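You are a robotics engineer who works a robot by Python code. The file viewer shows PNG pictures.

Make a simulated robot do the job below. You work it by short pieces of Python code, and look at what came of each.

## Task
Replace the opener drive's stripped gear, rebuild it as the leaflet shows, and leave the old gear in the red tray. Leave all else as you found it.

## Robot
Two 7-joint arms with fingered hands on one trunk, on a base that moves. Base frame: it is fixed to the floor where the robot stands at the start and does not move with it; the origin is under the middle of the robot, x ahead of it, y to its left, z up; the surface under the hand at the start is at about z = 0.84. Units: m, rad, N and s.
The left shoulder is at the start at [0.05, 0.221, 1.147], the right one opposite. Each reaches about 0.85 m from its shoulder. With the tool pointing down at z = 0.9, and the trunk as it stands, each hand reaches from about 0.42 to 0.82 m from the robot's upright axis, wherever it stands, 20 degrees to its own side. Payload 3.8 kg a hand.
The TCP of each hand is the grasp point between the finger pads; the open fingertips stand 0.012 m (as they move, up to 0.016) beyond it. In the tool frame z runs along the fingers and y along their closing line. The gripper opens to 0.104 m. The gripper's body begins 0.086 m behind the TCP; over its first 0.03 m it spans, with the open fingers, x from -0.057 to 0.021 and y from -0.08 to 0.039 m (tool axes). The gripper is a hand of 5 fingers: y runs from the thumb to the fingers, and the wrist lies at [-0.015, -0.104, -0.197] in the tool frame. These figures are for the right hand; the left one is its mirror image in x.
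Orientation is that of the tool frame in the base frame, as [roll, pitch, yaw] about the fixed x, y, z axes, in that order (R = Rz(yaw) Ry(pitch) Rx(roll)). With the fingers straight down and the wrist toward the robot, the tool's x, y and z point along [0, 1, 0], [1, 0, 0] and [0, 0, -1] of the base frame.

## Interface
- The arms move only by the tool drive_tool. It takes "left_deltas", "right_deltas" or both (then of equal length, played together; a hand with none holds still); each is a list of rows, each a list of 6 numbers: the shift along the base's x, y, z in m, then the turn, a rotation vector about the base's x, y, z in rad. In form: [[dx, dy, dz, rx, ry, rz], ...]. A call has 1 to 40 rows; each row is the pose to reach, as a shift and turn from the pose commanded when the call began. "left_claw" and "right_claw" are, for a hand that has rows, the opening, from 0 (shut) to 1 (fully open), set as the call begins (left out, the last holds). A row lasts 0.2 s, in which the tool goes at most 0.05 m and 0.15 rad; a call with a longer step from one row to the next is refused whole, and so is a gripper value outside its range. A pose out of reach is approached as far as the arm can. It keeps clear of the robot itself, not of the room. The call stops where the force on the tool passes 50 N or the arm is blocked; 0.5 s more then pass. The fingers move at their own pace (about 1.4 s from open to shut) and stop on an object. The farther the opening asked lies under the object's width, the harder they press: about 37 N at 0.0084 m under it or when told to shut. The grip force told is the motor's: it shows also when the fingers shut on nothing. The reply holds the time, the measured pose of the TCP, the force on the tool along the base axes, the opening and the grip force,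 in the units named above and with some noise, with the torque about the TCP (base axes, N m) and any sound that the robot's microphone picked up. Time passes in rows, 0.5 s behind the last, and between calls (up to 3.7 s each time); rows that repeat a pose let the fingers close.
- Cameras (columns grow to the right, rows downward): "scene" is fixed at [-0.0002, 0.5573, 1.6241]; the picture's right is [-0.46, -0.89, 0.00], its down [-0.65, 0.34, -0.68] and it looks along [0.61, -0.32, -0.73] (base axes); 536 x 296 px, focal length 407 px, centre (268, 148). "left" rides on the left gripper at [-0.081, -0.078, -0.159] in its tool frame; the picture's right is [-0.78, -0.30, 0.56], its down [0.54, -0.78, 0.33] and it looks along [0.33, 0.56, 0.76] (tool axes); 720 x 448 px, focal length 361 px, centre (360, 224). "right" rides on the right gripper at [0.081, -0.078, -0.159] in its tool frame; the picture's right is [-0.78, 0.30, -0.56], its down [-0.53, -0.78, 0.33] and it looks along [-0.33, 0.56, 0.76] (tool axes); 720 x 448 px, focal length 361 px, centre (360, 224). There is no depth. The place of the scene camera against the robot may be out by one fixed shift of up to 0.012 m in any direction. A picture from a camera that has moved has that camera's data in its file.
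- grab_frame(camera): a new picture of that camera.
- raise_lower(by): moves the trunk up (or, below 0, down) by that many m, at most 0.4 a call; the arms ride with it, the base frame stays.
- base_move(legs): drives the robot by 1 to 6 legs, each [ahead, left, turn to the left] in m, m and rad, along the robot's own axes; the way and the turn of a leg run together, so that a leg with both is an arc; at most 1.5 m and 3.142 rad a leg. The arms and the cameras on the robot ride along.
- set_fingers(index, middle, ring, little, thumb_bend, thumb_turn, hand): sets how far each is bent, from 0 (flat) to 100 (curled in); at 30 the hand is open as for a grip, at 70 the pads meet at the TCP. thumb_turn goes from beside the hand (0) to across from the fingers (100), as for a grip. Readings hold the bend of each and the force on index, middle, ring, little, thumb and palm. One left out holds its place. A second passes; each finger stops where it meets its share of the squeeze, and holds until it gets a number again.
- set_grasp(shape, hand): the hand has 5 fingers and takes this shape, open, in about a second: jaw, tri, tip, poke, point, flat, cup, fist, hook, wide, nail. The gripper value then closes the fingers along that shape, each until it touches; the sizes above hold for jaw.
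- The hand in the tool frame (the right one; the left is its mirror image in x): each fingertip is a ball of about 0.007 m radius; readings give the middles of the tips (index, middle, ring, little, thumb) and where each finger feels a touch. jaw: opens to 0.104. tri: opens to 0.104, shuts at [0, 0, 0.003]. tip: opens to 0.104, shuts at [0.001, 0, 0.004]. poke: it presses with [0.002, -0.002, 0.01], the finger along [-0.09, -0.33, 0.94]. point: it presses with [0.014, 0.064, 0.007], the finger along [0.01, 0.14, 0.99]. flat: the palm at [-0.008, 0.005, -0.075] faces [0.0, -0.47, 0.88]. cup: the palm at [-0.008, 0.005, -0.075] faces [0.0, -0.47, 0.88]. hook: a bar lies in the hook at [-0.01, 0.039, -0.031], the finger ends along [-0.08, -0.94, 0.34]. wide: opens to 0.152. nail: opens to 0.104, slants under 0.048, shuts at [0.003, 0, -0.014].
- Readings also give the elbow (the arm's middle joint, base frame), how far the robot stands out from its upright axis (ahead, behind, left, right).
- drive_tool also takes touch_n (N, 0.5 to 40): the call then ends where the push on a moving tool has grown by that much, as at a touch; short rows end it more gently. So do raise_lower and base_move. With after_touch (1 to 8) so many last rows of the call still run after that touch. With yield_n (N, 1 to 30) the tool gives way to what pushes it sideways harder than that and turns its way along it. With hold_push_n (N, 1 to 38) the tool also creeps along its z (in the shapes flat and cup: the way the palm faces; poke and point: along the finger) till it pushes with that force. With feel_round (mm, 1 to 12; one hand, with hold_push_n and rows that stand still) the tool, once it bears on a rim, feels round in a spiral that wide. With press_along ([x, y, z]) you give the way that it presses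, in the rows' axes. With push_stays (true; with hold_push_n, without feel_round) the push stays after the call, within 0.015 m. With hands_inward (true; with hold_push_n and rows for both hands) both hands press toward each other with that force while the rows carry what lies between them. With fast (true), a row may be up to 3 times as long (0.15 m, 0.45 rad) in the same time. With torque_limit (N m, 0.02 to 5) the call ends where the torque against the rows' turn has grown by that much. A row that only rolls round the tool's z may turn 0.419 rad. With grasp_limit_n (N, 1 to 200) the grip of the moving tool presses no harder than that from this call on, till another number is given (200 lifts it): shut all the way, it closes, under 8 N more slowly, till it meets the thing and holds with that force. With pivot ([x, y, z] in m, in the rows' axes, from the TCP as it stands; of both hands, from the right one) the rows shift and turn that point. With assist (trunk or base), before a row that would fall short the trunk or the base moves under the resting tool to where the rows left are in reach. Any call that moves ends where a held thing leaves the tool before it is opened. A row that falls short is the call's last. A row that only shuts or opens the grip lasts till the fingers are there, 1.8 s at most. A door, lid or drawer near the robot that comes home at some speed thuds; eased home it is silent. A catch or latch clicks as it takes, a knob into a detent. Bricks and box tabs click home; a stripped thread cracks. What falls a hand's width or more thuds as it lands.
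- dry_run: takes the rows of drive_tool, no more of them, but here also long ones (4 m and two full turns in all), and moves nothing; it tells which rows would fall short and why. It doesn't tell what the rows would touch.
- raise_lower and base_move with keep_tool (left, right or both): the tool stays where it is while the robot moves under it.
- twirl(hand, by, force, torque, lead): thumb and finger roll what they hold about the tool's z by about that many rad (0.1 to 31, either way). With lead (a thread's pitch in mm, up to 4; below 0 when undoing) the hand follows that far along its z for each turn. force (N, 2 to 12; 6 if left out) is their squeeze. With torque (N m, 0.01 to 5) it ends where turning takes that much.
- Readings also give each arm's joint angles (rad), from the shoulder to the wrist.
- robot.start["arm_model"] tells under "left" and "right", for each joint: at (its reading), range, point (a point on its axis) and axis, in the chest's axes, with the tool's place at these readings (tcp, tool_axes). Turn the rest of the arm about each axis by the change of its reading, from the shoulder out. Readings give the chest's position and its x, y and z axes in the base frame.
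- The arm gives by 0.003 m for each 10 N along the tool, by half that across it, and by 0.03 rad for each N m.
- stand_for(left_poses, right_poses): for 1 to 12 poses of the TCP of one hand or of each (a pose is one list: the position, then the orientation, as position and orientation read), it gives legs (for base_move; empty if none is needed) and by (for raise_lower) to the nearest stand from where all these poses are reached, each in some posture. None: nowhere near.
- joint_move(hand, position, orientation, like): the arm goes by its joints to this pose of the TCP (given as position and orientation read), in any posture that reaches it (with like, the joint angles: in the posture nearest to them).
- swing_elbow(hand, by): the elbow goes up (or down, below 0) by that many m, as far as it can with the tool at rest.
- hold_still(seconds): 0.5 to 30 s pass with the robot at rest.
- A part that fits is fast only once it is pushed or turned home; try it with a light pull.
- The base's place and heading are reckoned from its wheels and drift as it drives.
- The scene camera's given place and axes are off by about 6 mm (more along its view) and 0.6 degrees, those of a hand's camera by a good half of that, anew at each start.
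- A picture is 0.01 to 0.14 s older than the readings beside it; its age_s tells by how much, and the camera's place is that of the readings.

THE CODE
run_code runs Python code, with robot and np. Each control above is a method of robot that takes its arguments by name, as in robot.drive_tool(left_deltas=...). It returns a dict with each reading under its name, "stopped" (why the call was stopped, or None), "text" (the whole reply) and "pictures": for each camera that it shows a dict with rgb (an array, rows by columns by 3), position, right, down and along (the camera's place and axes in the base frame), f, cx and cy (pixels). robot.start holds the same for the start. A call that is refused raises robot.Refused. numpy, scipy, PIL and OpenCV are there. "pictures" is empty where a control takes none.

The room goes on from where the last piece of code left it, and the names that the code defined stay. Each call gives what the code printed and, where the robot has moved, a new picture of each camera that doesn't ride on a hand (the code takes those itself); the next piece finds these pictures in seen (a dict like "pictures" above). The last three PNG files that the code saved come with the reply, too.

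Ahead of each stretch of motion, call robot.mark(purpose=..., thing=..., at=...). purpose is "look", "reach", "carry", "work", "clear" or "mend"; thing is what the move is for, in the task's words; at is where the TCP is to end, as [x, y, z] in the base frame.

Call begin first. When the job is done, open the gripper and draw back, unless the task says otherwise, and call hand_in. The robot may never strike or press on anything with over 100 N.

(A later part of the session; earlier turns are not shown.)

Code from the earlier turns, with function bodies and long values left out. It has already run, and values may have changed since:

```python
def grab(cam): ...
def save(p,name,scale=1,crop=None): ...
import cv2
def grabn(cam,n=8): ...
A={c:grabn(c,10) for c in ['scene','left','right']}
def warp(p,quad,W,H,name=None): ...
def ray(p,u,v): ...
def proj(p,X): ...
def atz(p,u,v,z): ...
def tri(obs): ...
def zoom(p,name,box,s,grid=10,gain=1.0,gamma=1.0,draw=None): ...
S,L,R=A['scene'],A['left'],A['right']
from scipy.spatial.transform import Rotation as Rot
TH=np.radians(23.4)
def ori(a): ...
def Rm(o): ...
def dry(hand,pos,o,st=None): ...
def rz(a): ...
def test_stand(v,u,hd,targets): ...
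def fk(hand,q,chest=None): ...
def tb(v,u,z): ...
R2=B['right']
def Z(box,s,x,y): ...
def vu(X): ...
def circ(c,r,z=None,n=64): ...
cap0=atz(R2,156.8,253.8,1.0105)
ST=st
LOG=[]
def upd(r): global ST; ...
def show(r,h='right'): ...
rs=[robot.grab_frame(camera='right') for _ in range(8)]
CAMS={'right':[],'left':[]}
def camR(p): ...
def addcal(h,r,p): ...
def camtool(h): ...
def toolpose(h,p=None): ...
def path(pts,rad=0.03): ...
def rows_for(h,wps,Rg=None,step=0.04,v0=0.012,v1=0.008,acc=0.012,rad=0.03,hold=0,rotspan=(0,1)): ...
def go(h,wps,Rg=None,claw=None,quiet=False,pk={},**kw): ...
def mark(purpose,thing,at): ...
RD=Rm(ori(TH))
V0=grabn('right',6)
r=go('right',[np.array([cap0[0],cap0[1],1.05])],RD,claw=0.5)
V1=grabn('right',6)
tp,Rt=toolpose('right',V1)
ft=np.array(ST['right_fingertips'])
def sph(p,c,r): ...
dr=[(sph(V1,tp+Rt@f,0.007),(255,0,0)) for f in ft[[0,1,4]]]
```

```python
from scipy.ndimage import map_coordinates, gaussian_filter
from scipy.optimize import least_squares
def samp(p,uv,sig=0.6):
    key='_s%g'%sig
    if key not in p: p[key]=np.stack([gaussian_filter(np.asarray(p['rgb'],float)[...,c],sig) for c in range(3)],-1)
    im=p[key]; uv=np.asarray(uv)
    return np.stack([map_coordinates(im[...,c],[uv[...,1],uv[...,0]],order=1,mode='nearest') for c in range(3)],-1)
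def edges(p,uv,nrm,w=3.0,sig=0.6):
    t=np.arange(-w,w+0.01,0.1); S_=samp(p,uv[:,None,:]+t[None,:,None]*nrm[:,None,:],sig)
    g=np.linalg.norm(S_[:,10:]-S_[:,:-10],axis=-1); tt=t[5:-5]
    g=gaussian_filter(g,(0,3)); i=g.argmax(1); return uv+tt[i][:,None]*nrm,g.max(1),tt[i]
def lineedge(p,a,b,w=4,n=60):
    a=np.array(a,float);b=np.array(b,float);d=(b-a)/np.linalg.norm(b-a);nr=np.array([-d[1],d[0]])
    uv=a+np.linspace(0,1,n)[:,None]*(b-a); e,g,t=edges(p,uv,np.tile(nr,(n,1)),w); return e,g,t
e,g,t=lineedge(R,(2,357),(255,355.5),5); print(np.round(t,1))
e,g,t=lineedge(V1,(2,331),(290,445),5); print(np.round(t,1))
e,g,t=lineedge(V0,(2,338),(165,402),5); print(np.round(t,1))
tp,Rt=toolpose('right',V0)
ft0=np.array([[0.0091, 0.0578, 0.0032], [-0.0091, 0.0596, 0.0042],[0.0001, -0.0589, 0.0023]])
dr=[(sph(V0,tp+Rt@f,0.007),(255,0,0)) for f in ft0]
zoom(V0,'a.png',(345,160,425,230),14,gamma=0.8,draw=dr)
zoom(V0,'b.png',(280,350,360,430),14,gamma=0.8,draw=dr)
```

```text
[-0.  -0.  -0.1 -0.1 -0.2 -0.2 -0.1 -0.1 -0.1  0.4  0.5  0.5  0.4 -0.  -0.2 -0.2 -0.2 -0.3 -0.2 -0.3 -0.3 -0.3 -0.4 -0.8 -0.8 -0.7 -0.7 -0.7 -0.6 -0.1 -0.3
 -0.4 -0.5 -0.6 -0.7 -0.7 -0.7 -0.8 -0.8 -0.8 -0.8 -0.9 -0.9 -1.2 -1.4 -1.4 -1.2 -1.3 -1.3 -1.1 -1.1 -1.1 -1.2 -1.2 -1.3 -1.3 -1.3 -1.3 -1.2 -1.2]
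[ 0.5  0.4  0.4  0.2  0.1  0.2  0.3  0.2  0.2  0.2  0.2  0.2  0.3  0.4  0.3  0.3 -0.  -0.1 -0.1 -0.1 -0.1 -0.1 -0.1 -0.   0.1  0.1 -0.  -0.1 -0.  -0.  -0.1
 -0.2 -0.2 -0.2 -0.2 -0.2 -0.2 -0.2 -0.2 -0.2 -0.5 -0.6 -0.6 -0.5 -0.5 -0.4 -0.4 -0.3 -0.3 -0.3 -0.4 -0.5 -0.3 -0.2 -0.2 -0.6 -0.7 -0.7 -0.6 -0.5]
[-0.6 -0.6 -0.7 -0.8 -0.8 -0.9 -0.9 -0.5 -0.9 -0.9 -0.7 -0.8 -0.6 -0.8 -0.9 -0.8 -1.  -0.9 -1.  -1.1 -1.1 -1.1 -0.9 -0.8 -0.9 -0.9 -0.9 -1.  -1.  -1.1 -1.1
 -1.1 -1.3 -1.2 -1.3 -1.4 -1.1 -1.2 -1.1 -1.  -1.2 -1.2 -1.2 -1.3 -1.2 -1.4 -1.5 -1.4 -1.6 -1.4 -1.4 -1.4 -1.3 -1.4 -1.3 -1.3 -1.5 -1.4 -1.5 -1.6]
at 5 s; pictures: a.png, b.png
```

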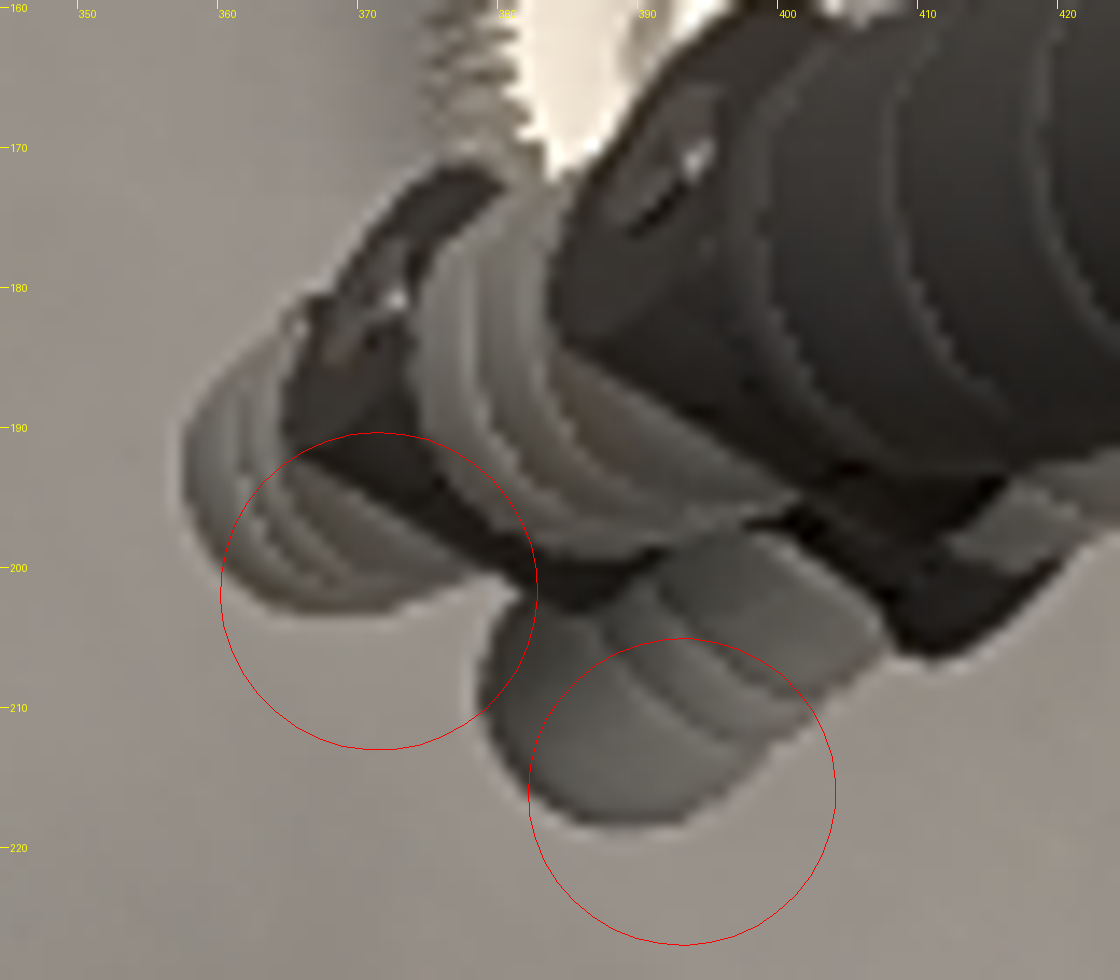

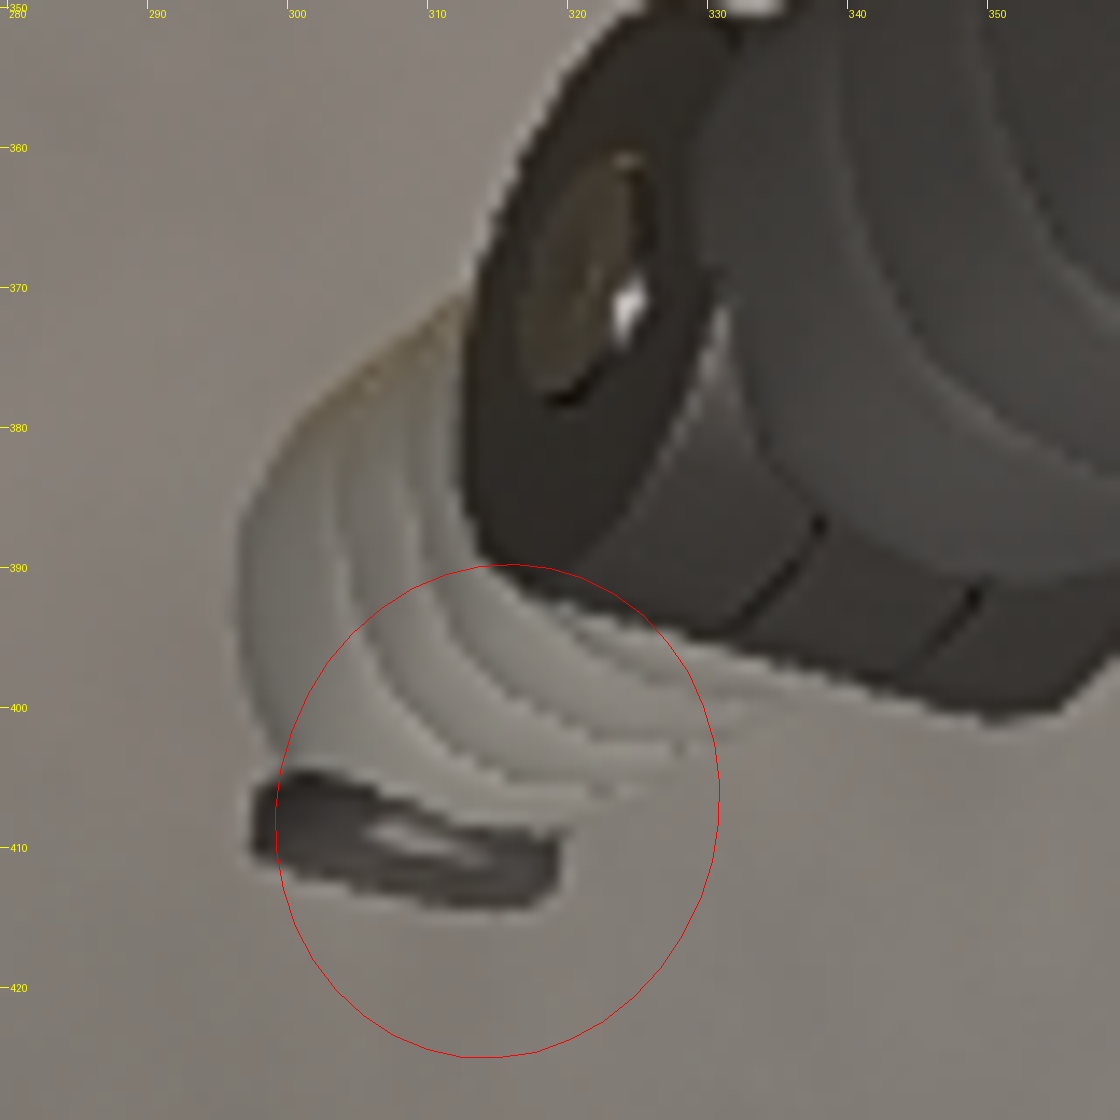

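```python
def corner(p,u,v,w=3):
    g=cv2.cvtColor(np.float32(p['rgb']),cv2.COLOR_RGB2GRAY)
    return cv2.cornerSubPix(g,np.float32([[[u,v]]]),(w,w),(-1,-1),(3,30,0.01))[0,0]
def corr(p,x):
    q={k:v for k,v in p.items()}; Rc=Rot.from_matrix(camR(p)).as_matrix()
    q['position']=p['position']+Rc@x[:3]; Rn=Rc@Rot.from_rotvec(x[3:6]).as_matrix()
    q['right'],q['down'],q['along']=Rn.T; q['cx']=p['cx']-0.5;q['cy']=p['cy']-0.5; return q
sift=cv2.SIFT_create()
def matches(p,q):
    out=[]
    for im in (p,q):
        g=cv2.cvtColor(np.uint8(np.clip(im['rgb'],0,255)),cv2.COLOR_RGB2GRAY); g=cv2.resize(g,None,fx=2,fy=2,interpolation=cv2.INTER_CUBIC); out.append(sift.detectAndCompute(g,None))
    m=cv2.BFMatcher().knnMatch(out[0][1],out[1][1],k=2); res=[]
    for a,b in m:
        if a.distance<0.7*b.distance:
            u=(np.array(out[0][0][a.queryIdx].pt)-0.25+0.5)/2-0.5; v=(np.array(out[1][0][a.trainIdx].pt)-0.25+0.5)/2-0.5
            if np.linalg.norm(u-v)>5:
                X,e=tri([(p,*u),(q,*v)])
                if max(e)<0.004*np.linalg.norm(X-p['position'])/0.4 and 0.5<X[2]<1.3: res.append((u,v))
    return res
MM=matches(V0,V1);print(len(MM))
pts={'nutL':[(V0,65.4,216.3),(V1,217.5,258.9)],'cap':[(V0,159,252.6),(V1,316,298.2)],'brFL':[(V0,63.7,186.7),(V1,204.3,223.8)],'brNL':[(V0,13.2,235.5),(V1,165.4,280.9)],
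 'brNR':[(V0,*corner(V0,273,359)),(V1,*corner(V1,406,400))],'leaf':[(V0,*corner(V0,282,133)),(V1,*corner(V1,354.5,148.5))]}
print({k:[o[1:] for o in v] for k,v in pts.items()})
FT=[(V0,ft0[0],368.0,193.0),(V0,ft0[1],388.9,208.2),(V0,ft0[2],312.5,392.5),(V1,ft[0],355.8,225.3),(V1,ft[1],377.8,239.3),(V1,ft[4],330.5,336.5)]
def res(x,verbose=False):
    out=list(x[:3]/0.0035)+list(x[3:6]/np.radians(0.35))
    C={id(p):corr(p,x) for p in (V0,V1)}
    for p,f,u,v in FT:
        tp,Rt=toolpose('right',p); e=proj(C[id(p)],tp+Rt@f)-[u,v]; out+=list(e/1.0)
        if verbose: print('tip',e)
    XX={}
    for k,obs in list(pts.items())+[(None,[(V0,*a),(V1,*b)]) for a,b in MM]:
        o=[(C[id(p)],u,v) for p,u,v in obs]; X,_=tri(o); e=np.concatenate([proj(p,X)-[u,v] for p,u,v in o]); out+=list(e/(0.25 if k else 0.5)); XX[k]=X
        if verbose and k: print(k,X,vu(X),e)
    out+=[(XX['brFL'][2]-XX['brNL'][2])/0.0007,(XX['brNR'][2]-XX['brNL'][2])/0.001]
    return np.array(out)
s=least_squares(res,np.zeros(6),x_scale=[.003]*3+[.006]*3,loss='soft_l1');print(s.x[:3]*1000,np.degrees(s.x[3:]),s.cost);res(s.x,True)
cov=np.linalg.inv(s.jac.T@s.jac);print(np.sqrt(np.diag(cov))*[1000,1000,1000,57,57,57])
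XC={'right':s.x}
```

```text
281
{'nutL': [(65.4, 216.3), (217.5, 258.9)], 'cap': [(159, 252.6), (316, 298.2)], 'brFL': [(63.7, 186.7), (204.3, 223.8)], 'brNL': [(13.2, 235.5), (165.4, 280.9)], 'brNR': [(np.float32(272.509), np.float32(359.06836)), (np.float32(404.92535), np.float32(400.79834))], 'leaf': [(np.float32(281.5193), np.float32(132.80556)), (np.float32(354.24887), np.float32(148.82411))]}
[ 0.5597  4.5169 -3.9021] [-0.2572  0.2239 -0.4074] 120.61474573219527
tip [ 0.772  -0.0879]
tip [ 1.0694 -0.8138]
tip [-0.5762 -2.3682]
tip [-0.6601  0.1211]
tip [0.6012 1.0422]
tip [-0.4776  4.0265]
nutL [0.4737 0.2347 0.9766] [0.5279 0.0272 0.9766] [ 0.0635 -0.1392 -0.0544  0.1529]
cap [0.4987 0.1777 1.002 ] [ 0.5283 -0.035   1.002 ] [-0.1274  0.3026  0.1023 -0.3337]
brFL [0.4872 0.2604 0.9603] [0.5506 0.0455 0.9603] [ 0.1077 -0.2945 -0.0998  0.3177]
brNL [0.4461 0.2424 0.9599] [0.5057 0.0453 0.9599] [ 0.0171 -0.0284 -0.0142  0.0317]
brNR [0.526  0.0589 0.9635] [ 0.5061 -0.1548  0.9635] [-0.0008  0.0022  0.0005 -0.0024]
leaf [0.779  0.2644 0.8386] [ 0.8199 -0.0668  0.8386] [-0.0258  0.1476  0.0323 -0.151 ]
[0.5833 1.6445 2.391  0.411  0.131  0.0717]
at 5 s; pictures: none, as the robot has not moved
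```

```python
def cg(h='right',n=5): return corr(grabn(h,n),XC[h])
W0,W1=corr(V0,XC['right']),corr(V1,XC['right'])
def fitcirc(views,c,r,free='xyzr',w=2.5,iters=3,arcs=None,gmin=6,verbose=True):
    par=np.array([c[0],c[1],c[2],r],float); idx=['xyzr'.index(k) for k in free]
    for it in range(iters):
        obs=[]
        for j,p in enumerate(views):
            a=np.linspace(0,2*np.pi,90,endpoint=False)
            if arcs is not None and arcs[j] is not None:
                d=p['position']-par[:3]; a0=np.arctan2(d[1],d[0]); a=a0+np.radians(np.concatenate([np.arange(lo,hi,3.) for lo,hi in arcs[j]]))
            f=lambda par,a=a: np.stack([par[0]+par[3]*np.cos(a),par[1]+par[3]*np.sin(a),np.full(len(a),par[2])],1)
            uv=proj(p,f(par)); tg=proj(p,f(par,a+1e-3))-uv; tg/=np.linalg.norm(tg,axis=1)[:,None]; nr=np.stack([-tg[:,1],tg[:,0]],1)
            e,g,t=edges(p,uv,nr,w if it==0 else min(w,2.0)); ok=g>gmin; obs.append((p,f,e,nr,ok))
        def rs_(x):
            q=par.copy();q[idx]=x
            return np.concatenate([(((proj(p,f(q))-e)*nr).sum(1))[ok] for p,f,e,nr,ok in obs])
        s=least_squares(rs_,par[idx],x_scale=0.001,loss='cauchy',f_scale=0.3); par[idx]=s.x
    if verbose: print('circle',par,'vu',vu(par[:3]),'med',np.median(np.abs(s.fun)).round(2),'n',len(s.fun))
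    return par
nl=fitcirc([W0,W1],[0.4737,0.2347,0.9766],0.0145)
nlh=fitcirc([W0,W1],[0.4737,0.2347,0.9766],0.0036)
cp=fitcirc([W0,W1],[0.4987,0.1777,1.000],0.0115,arcs=[[(110,250)],[(110,250)]])
c=np.array([0.4987,0.1777,0])
dr=[(circ(c,0.0115,1.000),(255,255,255)),(circ(c,0.0115,0.985),(0,255,0)),(circ(c,0.013,0.984),(255,0,0)),(circ(c,0.013,0.976),(255,0,0)),(circ(c,0.0215,0.976),(0,255,255)),(circ(nl,nl[3]),(255,0,0)),(circ(nl,nl[3],nl[2]-0.01),(0,0,255))]
zoom(W1,'a.png',(180,225,345,345),9,gamma=0.7,draw=dr)
zoom(W0,'b.png',(30,185,200,305),9,gamma=0.7,draw=dr)
```

```text
circle [0.4736 0.2344 0.9781 0.0134] vu [0.5277 0.027  0.9781] med 0.31 n 180
circle [0.4737 0.2346 0.9765 0.0036] vu [0.5279 0.0272 0.9765] med 0.19 n 180
circle [0.4987 0.1776 1.0001 0.0117] vu [ 0.5282 -0.035   1.0001] med 0.21 n 94
at 5 s; pictures: a.png, b.png
```

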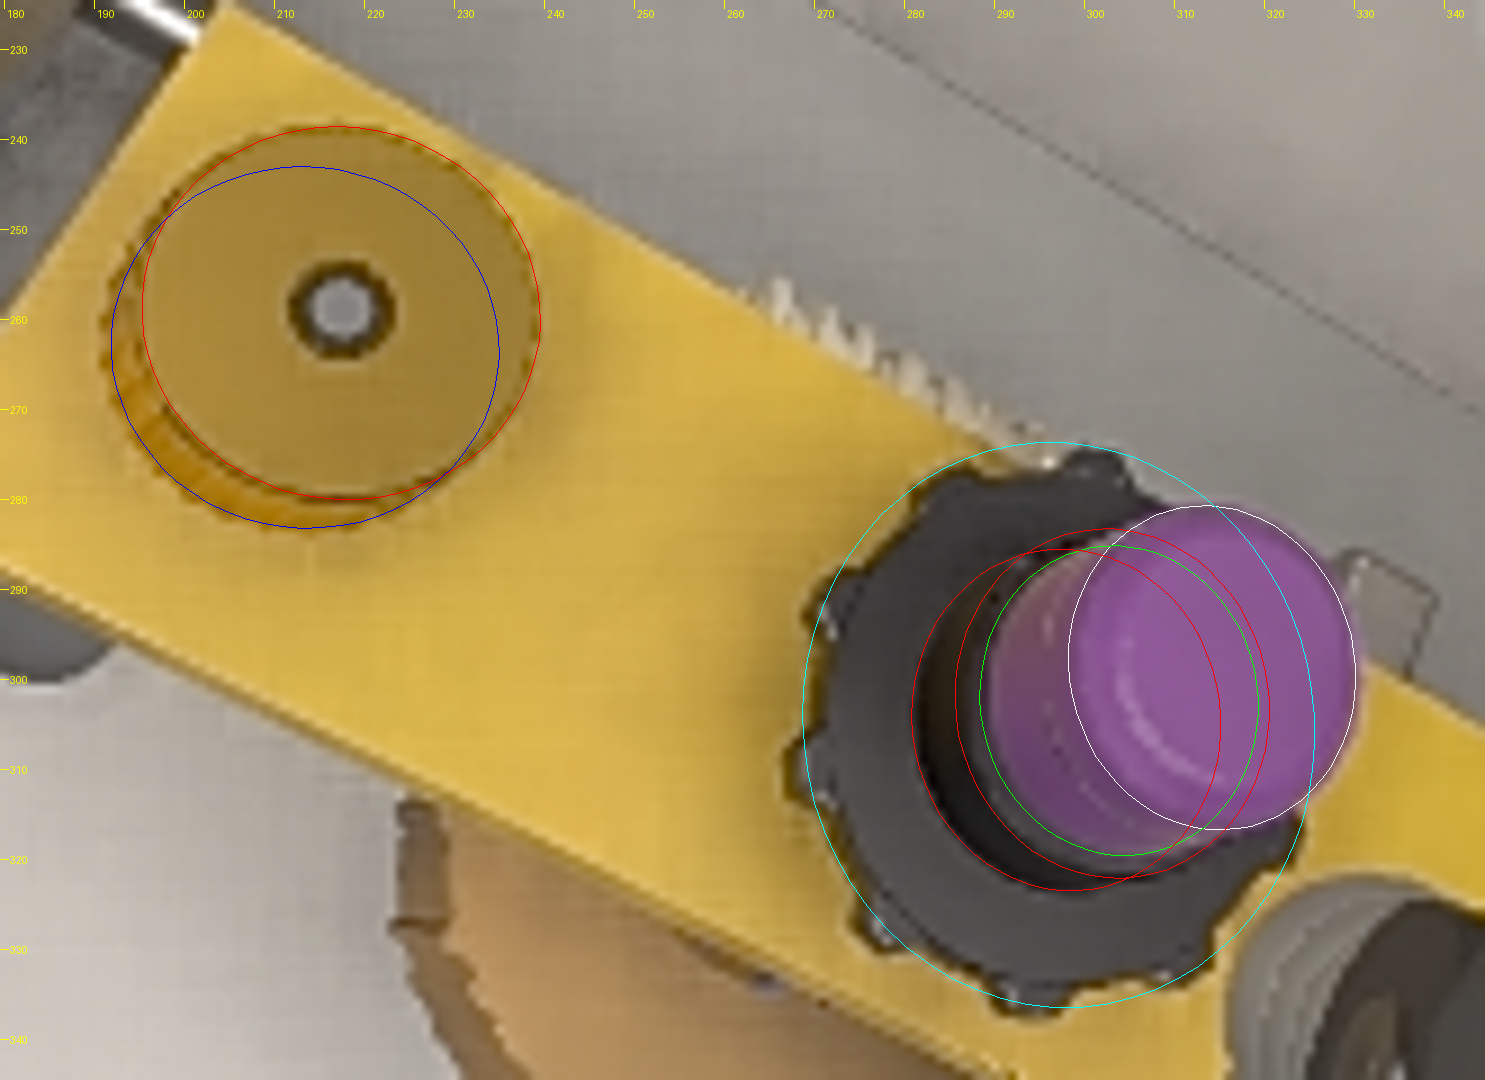

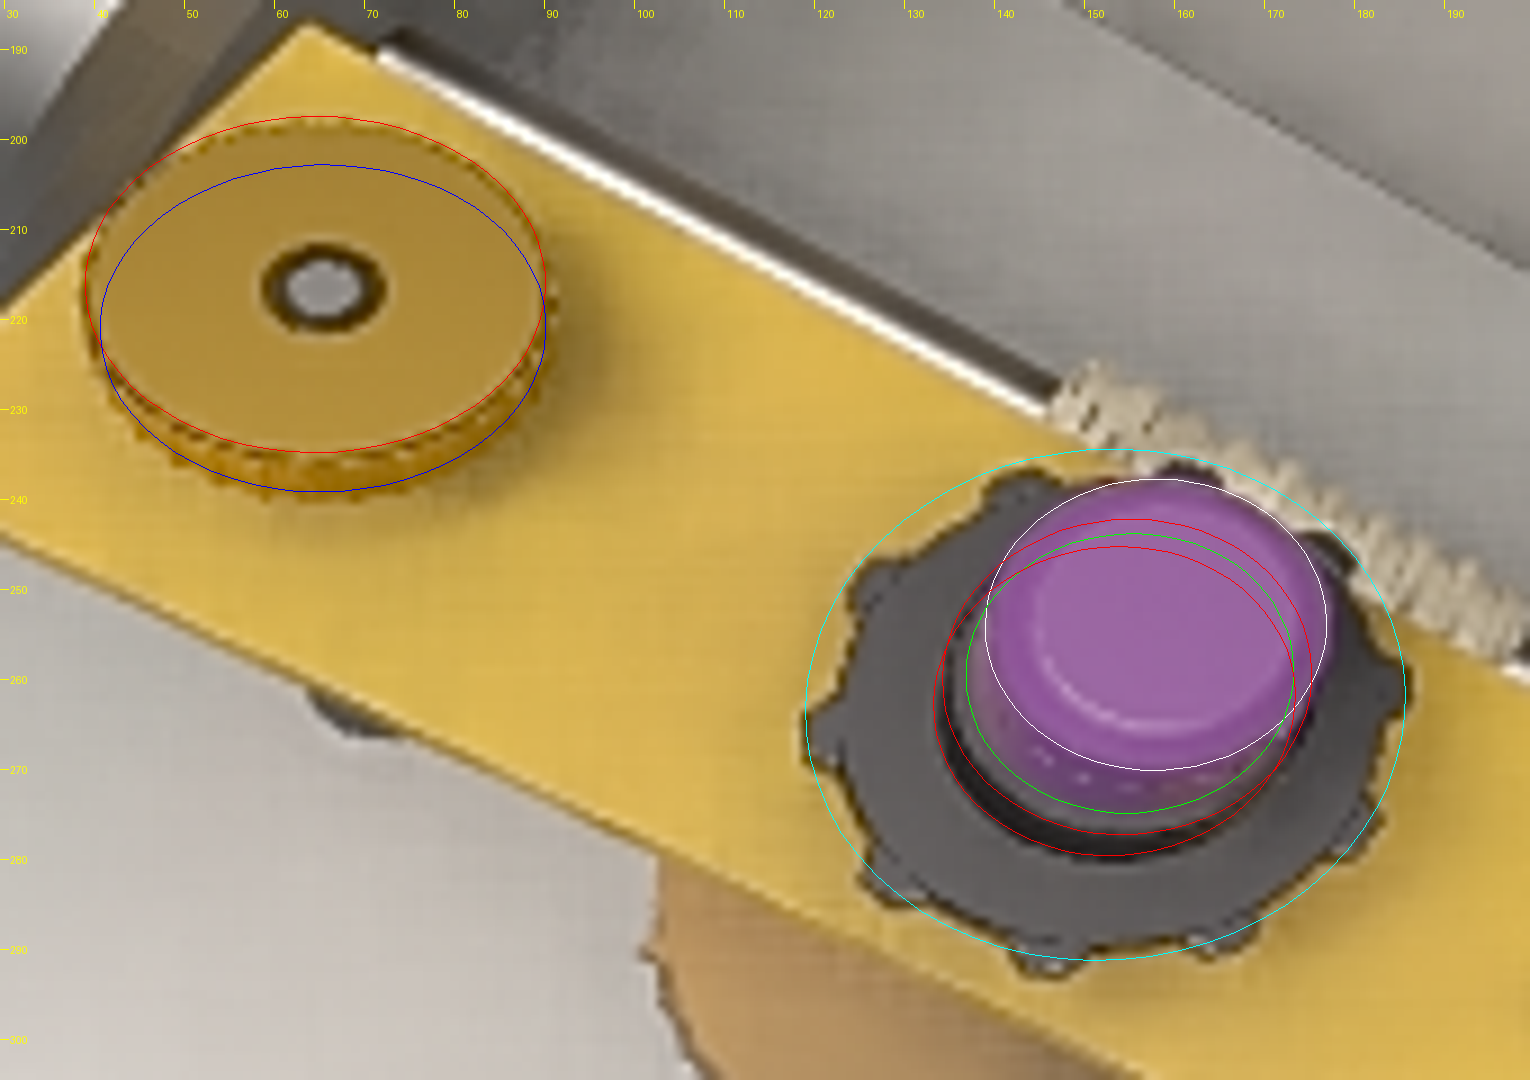

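```python
CT={'right':camtool('right'),'left':camtool('left')}
def camtool(h): return CT[h]
def camstat(h):
    a=np.array([c[0] for c in CAMS[h]]); print(a.mean(0),a.std(0),len(a))
MAIN=np.array([0.4987,0.1777,0])
def at(c,z): return np.array([c[0],c[1],z])
r=go('right',[at(MAIN,1.03),at(MAIN,0.997)],RD,pk=dict(step=0.018))
V2=grabn('right',5);W2=corr(V2,XC['right'])
def tips(h='right',p=None):
    tp,Rt=toolpose(h,p); return tp+np.array(ST[h+'_fingertips'])@Rt.T
dr=[(sph(W2,f,0.007),(255,0,0)) for f in tips()[[0,1,4]]]+[(circ(MAIN,0.0115,1.000),(255,255,255)),(circ(MAIN,0.0115,0.985),(0,255,0)),(circ(MAIN,0.013,0.976),(255,0,0))]
zoom(W2,'a.png',(270,200,440,370),8,gamma=0.7,draw=dr)
cp=fitcirc([W0,W1,W2],[0.4987,0.1777,1.000],0.0115,arcs=[[(110,250)],[(110,250)],[(110,250)]])
nlh=fitcirc([W0,W1,W2],[0.4737,0.2347,0.9766],0.0036)
```

```text
t 5.7 stopped None
   right_position [0.4978, 0.1788, 0.9983]
   right_orientation [-3.141, -0.001, 1.979]
   right_force [-0.8, -0.7, 0.3]
   right_ft_torque [-0.02, 0.0, 0.02]
   right_width 0.0513
   right_finger_force 0.0
   right_bend [50.0, 50.0, 95.0, 96.0, 51.0, 100.0]
   right_finger forces [0.0, 0.0, 0.0, 0.1, 0.0, 0.0]
   right_fingertips [[0.009, 0.0323, 0.0047], [-0.0084, 0.0322, 0.0035], [-0.0252, -0.0071, -0.0544], [-0.0353, -0.0087, -0.0623], [-0.0003, -0.035, 0.0029]]
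   right_joint angles [1.838, 0.257, -1.541, 1.957, -2.073, 1.656, -1.471]
  * right joints allow a turn about the tool's z of [5.411, -1.222]
  > right joints allow a turn about the tool's z of: [5.411, -1.222]
   rows 4 campose [0.5013 0.1772 0.9987] vu [ 0.5305 -0.0365  0.9987] err [ 0.0026 -0.0005  0.0017]
circle [0.4985 0.1777 1.0003 0.0118] vu [ 0.5281 -0.0349  1.0003] med 0.31 n 113
circle [0.4737 0.2346 0.9766 0.0036] vu [0.5279 0.0271 0.9766] med 0.21 n 223
at 6 s; pictures: scene, a.png
```

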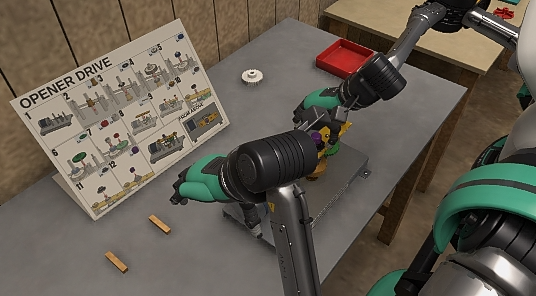

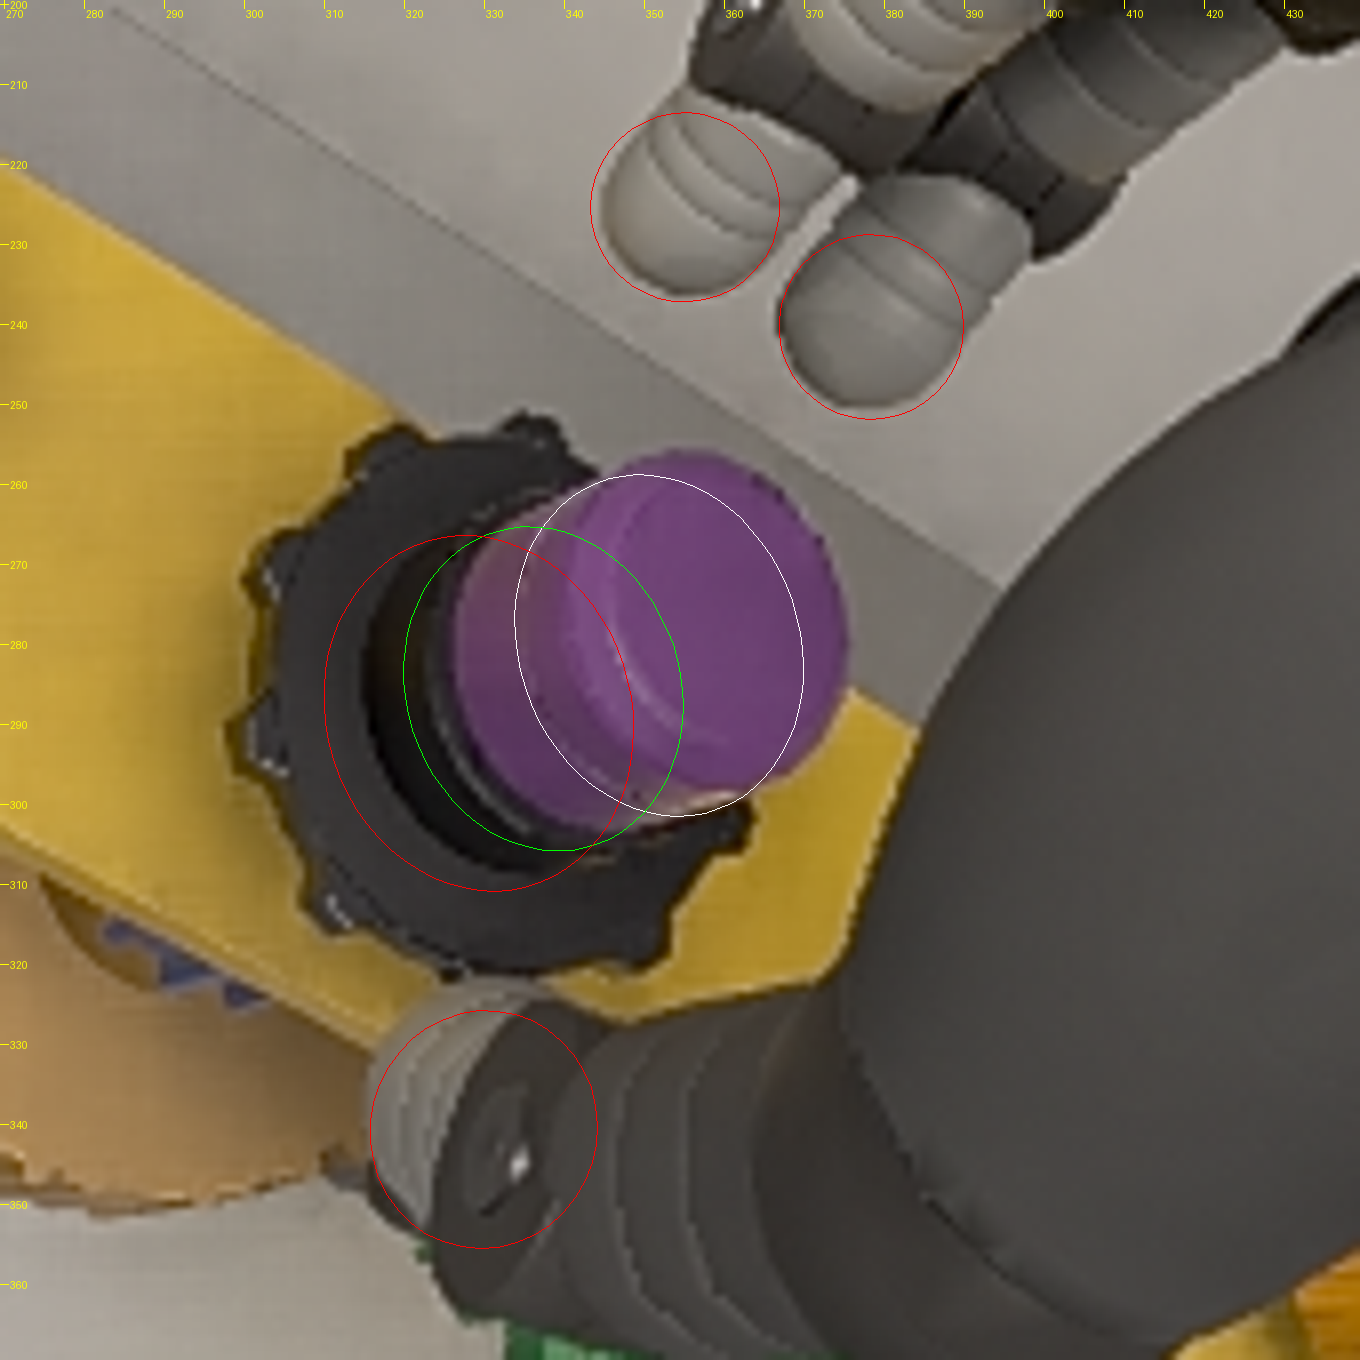

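```python
for c in CAMS['right']: print(c[0],Rot.from_matrix(CT['right'][1].T@c[1]).as_rotvec())
for l in LOG: print(l['t'],l['right_position'],l['right_orientation'],fk('right',l['right_joint angles'],l)[0],l['chest position'],l['robot x, y, heading'],l['chest axes'][0])
for p in (R2,V0,V1,V2): 
    tp,Rt=toolpose('right',p);print(p['position'],tp,Rot.from_matrix(Rt).as_euler('xyz'))
print(seen.keys(),seen['scene']['age_s'])
print(LOG[-1]['text'])
```

```text
[ 0.0828 -0.08   -0.1583] [-0.0004 -0.0004  0.0008]
[ 0.0817 -0.079  -0.1589] [ 0.0008  0.0008 -0.0011]
[ 0.0819 -0.078  -0.1574] [-0.0004 -0.0005  0.0003]
[ 0.0793 -0.0763 -0.1586] [-0.0004  0.0002  0.0008]
2.9 [0.5387, 0.0962, 1.1133] [-3.141, -0.001, 1.979] [0.5375 0.0956 1.1124] [0.1473, -0.0577, 1.1515] [0.138, -0.0638, 0.405] [0.9086, 0.3931, -0.1409]
4.6 [0.4987, 0.1805, 1.0498] [-3.141, -0.001, 1.979] [0.4995 0.1815 1.05  ] [0.147, -0.0575, 1.1547] [0.1381, -0.0638, 0.405] [0.909, 0.3933, -0.1377]
5.7 [0.4978, 0.1788, 0.9983] [-3.141, -0.001, 1.979] [0.499  0.1794 0.9981] [0.1471, -0.0574, 1.1547] [0.1381, -0.0638, 0.405] [0.909, 0.3933, -0.1378]
[0.4364 0.1393 1.2709] [0.5412 0.0955 1.1125] [-3.1403 -0.0018  1.9794]
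[0.4339 0.1397 1.2723] [0.5391 0.0958 1.1141] [3.1415 0.     1.98  ]
[0.3947 0.2246 1.2073] [0.4996 0.1807 1.0489] [-3.1405 -0.0014  1.9787]
[0.3964 0.2212 1.157 ] [0.5013 0.1772 0.9987] [-3.1411 -0.0011  1.9781]
dict_keys(['scene']) 0.099
t: 5.7
left_position: [0.3418, 0.4472, 1.114]
left_orientation: [-3.141, 0.0, 1.977]
left_force: [0.2, 0.3, -0.7]
left_ft_torque: [-0.01, 0.01, 0.01]
left_width: 0.1039
left_finger_force: 0.1
left_shape: jaw
left_bend: [30.0, 30.0, 30.0, 30.0, 30.0, 97.0]
left_finger forces: [0.0, 0.0, 0.0, 0.0, 0.1, 0.1]
left_fingertips: [[-0.0057, 0.0583, 0.003], [0.0108, 0.0588, 0.004], [0.0274, 0.0598, 0.0002], [0.0428, 0.0565, -0.0183], [0.0002, -0.0593, 0.0016]]
left_joint angles: [0.398, 1.15, 0.541, 2.19, 1.312, -1.887, 0.387]
left_elbow: [0.0324, 0.4328, 1.0585]
right_position: [0.4978, 0.1788, 0.9983]
right_orientation: [-3.141, -0.001, 1.979]
right_force: [-0.8, -0.7, 0.3]
right_ft_torque: [-0.02, 0.0, 0.02]
right_width: 0.0513
right_finger_force: 0.0
right_shape: tri
right_bend: [50.0, 50.0, 95.0, 96.0, 51.0, 100.0]
right_finger forces: [0.0, 0.0, 0.0, 0.1, 0.0, 0.0]
right_fingertips: [[0.009, 0.0323, 0.0047], [-0.0084, 0.0322, 0.0035], [-0.0252, -0.0071, -0.0544], [-0.0353, -0.0087, -0.0623], [-0.0003, -0.035, 0.0029]]
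right_joint angles: [1.838, 0.257, -1.541, 1.957, -2.073, 1.656, -1.471]
right_elbow: [0.553, -0.1741, 1.1884]
right joints allow a turn about the tool's z of: [5.411, -1.222]
trunk travel left (down, up): [-0.225, 0.231]
robot x, y, heading: [0.1381, -0.0638, 0.405]
stands out: [0.494, 0.379, 0.567, 0.331]
chest position: [0.1471, -0.0574, 1.1547]
chest axes: [[0.909, 0.3933, -0.1378], [-0.3971, 0.9178, -0.0001], [0.1265, 0.0548, 0.9905]]
at 6 s; pictures: none, as the robot has not moved
```

```python
BIAS={'right':[],'left':[]}
def note_bias(r):
    for h in ('right','left'):
        if h+'_joint angles' in r and np.linalg.norm(r[h+'_force'])<3:
            f=fk(h,r[h+'_joint angles'],r); BIAS[h].append((f[0],np.array(r[h+'_joint angles']),np.array(r[h+'_position'])-f[0]))
for l in LOG: note_bias(l)
_upd0=upd
def upd(r):
    _upd0(r); note_bias(r); return r
def est(h,r=None):
    r=r or ST; f=fk(h,r[h+'_joint angles'],r); q=np.array(r[h+'_joint angles'])
    w=np.array([np.exp(-np.sum((b[1]-q)**2)/(2*0.25**2)) for b in BIAS[h]]); bs=np.array([b[2] for b in BIAS[h]])
    own=np.array(r[h+'_position'])-f[0]
    bias=(w@bs+0.7*own)/(w.sum()+0.7)
    Rt=Rot.from_matrix([Rm(r[h+'_orientation']),f[1]]).mean([0.6,0.4]).as_matrix()
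    return f[0]+bias,Rt
def toolpose(h,p=None):
    if p is not None and 'tool' in p: return p['tool']
    return est(h)
NOM={'right':np.array([0.081,-0.078,-0.159]),'left':np.array([-0.081,-0.078,-0.159])}
def attach(p,h,r=None):
    tp,Rt=est(h,r); Rc=CT[h][1]; R2_=Rot.from_matrix(camR(p)@Rc.T).as_matrix()
    Rt=Rot.from_matrix([Rt,R2_]).mean([0.6,0.4]).as_matrix()
    q={k:v for k,v in p.items()}; q['raw']=(p['position'],camR(p)); q['tool']=(tp,Rt); q['position']=tp+Rt@NOM[h]; q['right'],q['down'],q['along']=(Rt@Rc).T; q['ft']=np.array((r or ST)[h+'_fingertips']); return q
U=[attach(p,'right',l) for p,l in zip((V0,V1,V2),LOG)]
M01=MM; M12=matches(V1,V2); print(len(M12))
zoom(V2,'a.png',(170,190,290,290),11,gamma=0.8)
```

```text
287
at 6 s; pictures: a.png
```

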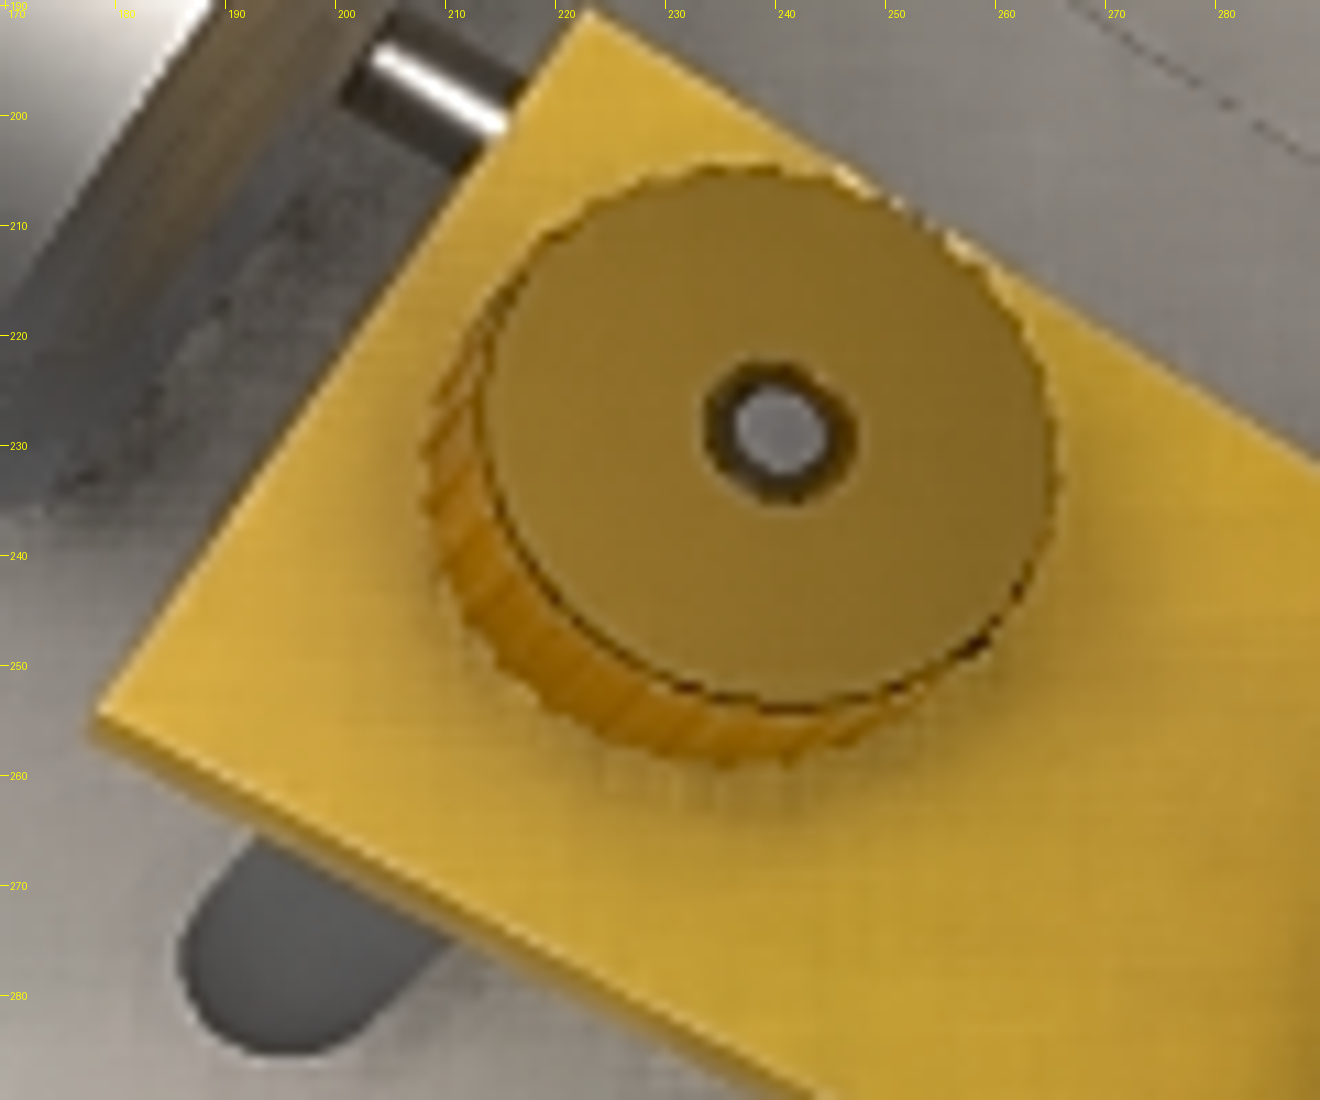

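```python
def corr2(p,x,d=None):
    q={k:v for k,v in p.items()}
    if d is not None:
        Rd=Rot.from_rotvec(d[3:6]).as_matrix(); tp,Rt=p['tool']
        q['position']=tp+d[:3]+Rd@(p['position']-tp); q['right'],q['down'],q['along']=(Rd@camR(p)).T; q['tool']=(tp+d[:3],Rd@Rt)
    return corr(q,x)
PT={'nutL':[(0,65.4,216.3),(1,217.5,258.9),(2,240.4,228.6)],'brFL':[(0,63.7,186.7),(1,204.3,223.8),(2,222.9,190.1)],'brNL':[(0,13.2,235.5),(1,165.4,280.9),(2,178.0,254.2)],
 'leaf':[(0,281.5,132.8),(1,354.25,148.8)],'cap':[(0,159,252.6),(1,316,298.2),(2,360,276.7)]}
FT=[(0,0,368.0,193.0),(0,1,388.9,208.2),(0,4,312.5,392.5),(1,0,355.8,225.3),(1,1,377.8,239.3),(1,4,330.5,336.5)]
def tri_many(p,q,a,b):
    def rays(p,a):
        d=p['along']+np.outer((a[:,0]-p['cx'])/p['f'],p['right'])+np.outer((a[:,1]-p['cy'])/p['f'],p['down']);return d/np.linalg.norm(d,axis=1)[:,None]
    d1,d2=rays(p,a),rays(q,b); t=q['position']-p['position']; t=t/np.linalg.norm(t); n=np.cross(t,d1); n/=np.linalg.norm(n,axis=1)[:,None]
    return (n*d2).sum(1)*p['f']
MS=[(0,1,np.array([m[0] for m in M01]),np.array([m[1] for m in M01])),(1,2,np.array([m[0] for m in M12]),np.array([m[1] for m in M12]))]
def res(x,verbose=False):
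    out=list(x[:3]/0.0035)+list(x[3:6]/np.radians(0.35)); D=x[6:].reshape(-1,6)
    for d in D: out+=list(d[:3]/0.0004)+list(d[3:]/0.0005)
    C=[corr2(p,x,d) for p,d in zip(U,D)]
    for i,k,u,v in FT:
        tp,Rt=C[i]['tool']; e=proj(C[i],tp+Rt@U[i]['ft'][k])-[u,v]; out+=list(e/(0.7 if k<4 else 1.5))
        if verbose: print('tip',e)
    XX={}
    for k,obs in PT.items():
        o=[(C[i],u,v) for i,u,v in obs]; X,_=tri(o); e=np.concatenate([proj(p,X)-[u,v] for p,u,v in o]); out+=list(e/(0.2 if k!='cap' else 0.7)); XX[k]=X
        if verbose: print(k,X,vu(X),e)
    for i,j,a,b in MS: out+=list(tri_many(C[i],C[j],a,b)/0.5)
    out+=[(XX['brFL'][2]-XX['brNL'][2])/0.0004]
    return np.array(out)
s=least_squares(res,np.zeros(24),x_scale=0.001,loss='soft_l1');print(s.x[:3]*1000,np.degrees(s.x[3:6]),s.cost);print(s.x[6:].reshape(-1,6)*1000);res(s.x,True)
cov=np.linalg.inv(s.jac.T@s.jac);print(np.sqrt(np.diag(cov))[:6]*[1000,1000,1000,57,57,57])
XC['right']=s.x[:6]
W0,W1,W2=[corr2(p,s.x,d) for p,d in zip(U,s.x[6:].reshape(-1,6))]
cp=fitcirc([W0,W1,W2],tri([(W0,159,252.6),(W1,316,298.2),(W2,360,276.7)])[0]-[0,0,0.002],0.0115,arcs=[[(110,250)],[(110,250)],[(110,250)]])
print(W2['tool'][0],vu(W2['tool'][0]))
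```

```text
[ 1.2931  5.6478 -5.6542] [-0.083  -0.3359  0.0137] 230.89366593308358
[[-0.361  -0.0175 -0.0009  0.7017 -0.1585 -0.1682]
 [ 0.0915  0.3942  0.1786 -0.3512  0.4031 -0.0754]
 [ 0.1999 -0.3497 -0.1773 -0.107  -0.1161  0.3203]]
tip [0.2682 0.0416]
tip [ 0.6888 -0.9093]
tip [-0.5825 -3.8598]
tip [-1.0634  0.0768]
tip [0.2527 0.767 ]
tip [-0.6255  3.0306]
nutL [0.471  0.2357 0.9819] [0.5259 0.0292 0.9819] [ 0.0136 -0.0536 -0.0017  0.0298 -0.012   0.034 ]
brFL [0.4843 0.2612 0.9661] [0.5482 0.0473 0.9661] [ 0.0912 -0.1058  0.0887  0.3278 -0.1983 -0.2599]
brNL [0.4436 0.2435 0.966 ] [0.5038 0.0473 0.966 ] [-0.0677  0.0591  0.1958 -0.1277 -0.167   0.0675]
leaf [0.7726 0.2663 0.8438] [ 0.8149 -0.0624  0.8438] [-0.0222  0.1269  0.0279 -0.1297]
cap [0.4957 0.1788 1.0067] [ 0.5259 -0.0328  1.0067] [-0.1949  0.4851  0.304  -0.1564 -0.1865 -0.4532]
[0.9434 1.1922 2.69   0.2962 0.2406 0.2096]
circle [0.4958 0.1788 1.0048 0.0115] vu [ 0.526  -0.0328  1.0048] med 0.19 n 141
[0.4982 0.1784 0.998 ] [ 0.528  -0.0341  0.998 ]
at 6 s; pictures: none, as the robot has not moved
```

```python
def cg(h='right',n=4): return corr(attach(grabn(h,n),h),XC[h])
def show(r,h='right'):
    g=lambda k:r.get(h+'_'+k)
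    e=est(h,r)[0]
    print('t',r.get('t'),'stopped:',r.get('stopped'),'| pos',g('position'),'est',e,'vu',vu(e)[:2],'ori',g('orientation'))
    F_=np.array(g('force'));print('   F',g('force'),'Fvu',vu(F_).round(1),'T',g('ft_torque'),'w',g('width'),'grip',g('finger_force'),'ff',g('finger forces'),'tips',[g('fingertips')[i] for i in (0,1,4)])
    known=('t:','trunk travel','robot x','stands out','chest ','right joints allow','left joints allow')+tuple(k+':' for k in robot.start.keys())
    for ln in r['text'].split('\n'):
        if not ln.startswith(known): print('  >',ln)
def go(h,wps,Rg=None,claw=None,quiet=False,pk={},**kw):
    rows=rows_for(h,wps,Rg,**pk); a={h+'_deltas':rows}
    if claw is not None: a[h+'_claw']=float(claw)
    r=upd(robot.drive_tool(**a,**kw))
    if not quiet:
        show(r,h); print('   rows',len(rows),'err mm',((est(h)[0]-np.array(wps[-1]))*1000).round(1),'q',r[h+'_joint angles'])
    return r
def drv(h,rows,claw=None,quiet=False,**kw):
    a={h+'_deltas':[[float(x) for x in (list(w)+[0,0,0])[:6]] for w in rows]}
    if claw is not None: a[h+'_claw']=float(claw)
    r=upd(robot.drive_tool(**a,**kw))
    if not quiet: show(r,h)
    return r
d=np.array([0.4964,0.1786,1.0005])-W2['tool'][0]
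r=drv('right',[d,d,d,d],claw=0.0,grasp_limit_n=25)
W3=cg()
dr=[(sph(W3,f,0.007),(255,0,0)) for f in tips()[[0,1,4]]]+[(circ(cp,0.0115),(255,255,255))]
zoom(W3,'a.png',(270,200,440,370),8,gamma=0.7,draw=dr)
```

```text
t 7.0 stopped: None | pos [0.4988, 0.179, 0.9997] est [0.498  0.1784 0.9996] vu [ 0.5279 -0.034 ] ori [-3.141, -0.001, 1.979]
   F [-0.4, 0.2, 0.0] Fvu [-0.3  0.3  0. ] T [-0.01, -0.05, 0.01] w 0.0221 grip 0.1 ff [0.0, 0.0, 0.1, 0.0, 0.1, 0.0] tips [[0.0094, 0.017, 0.0043], [-0.0092, 0.0167, 0.0039], [0.0013, -0.0205, 0.0031]]
  > left_mean force: [-0.06, 0.19, 0.04]
  > right_mean force: [-0.12, -0.14, 0.2]
at 7 s; pictures: scene, a.png
```

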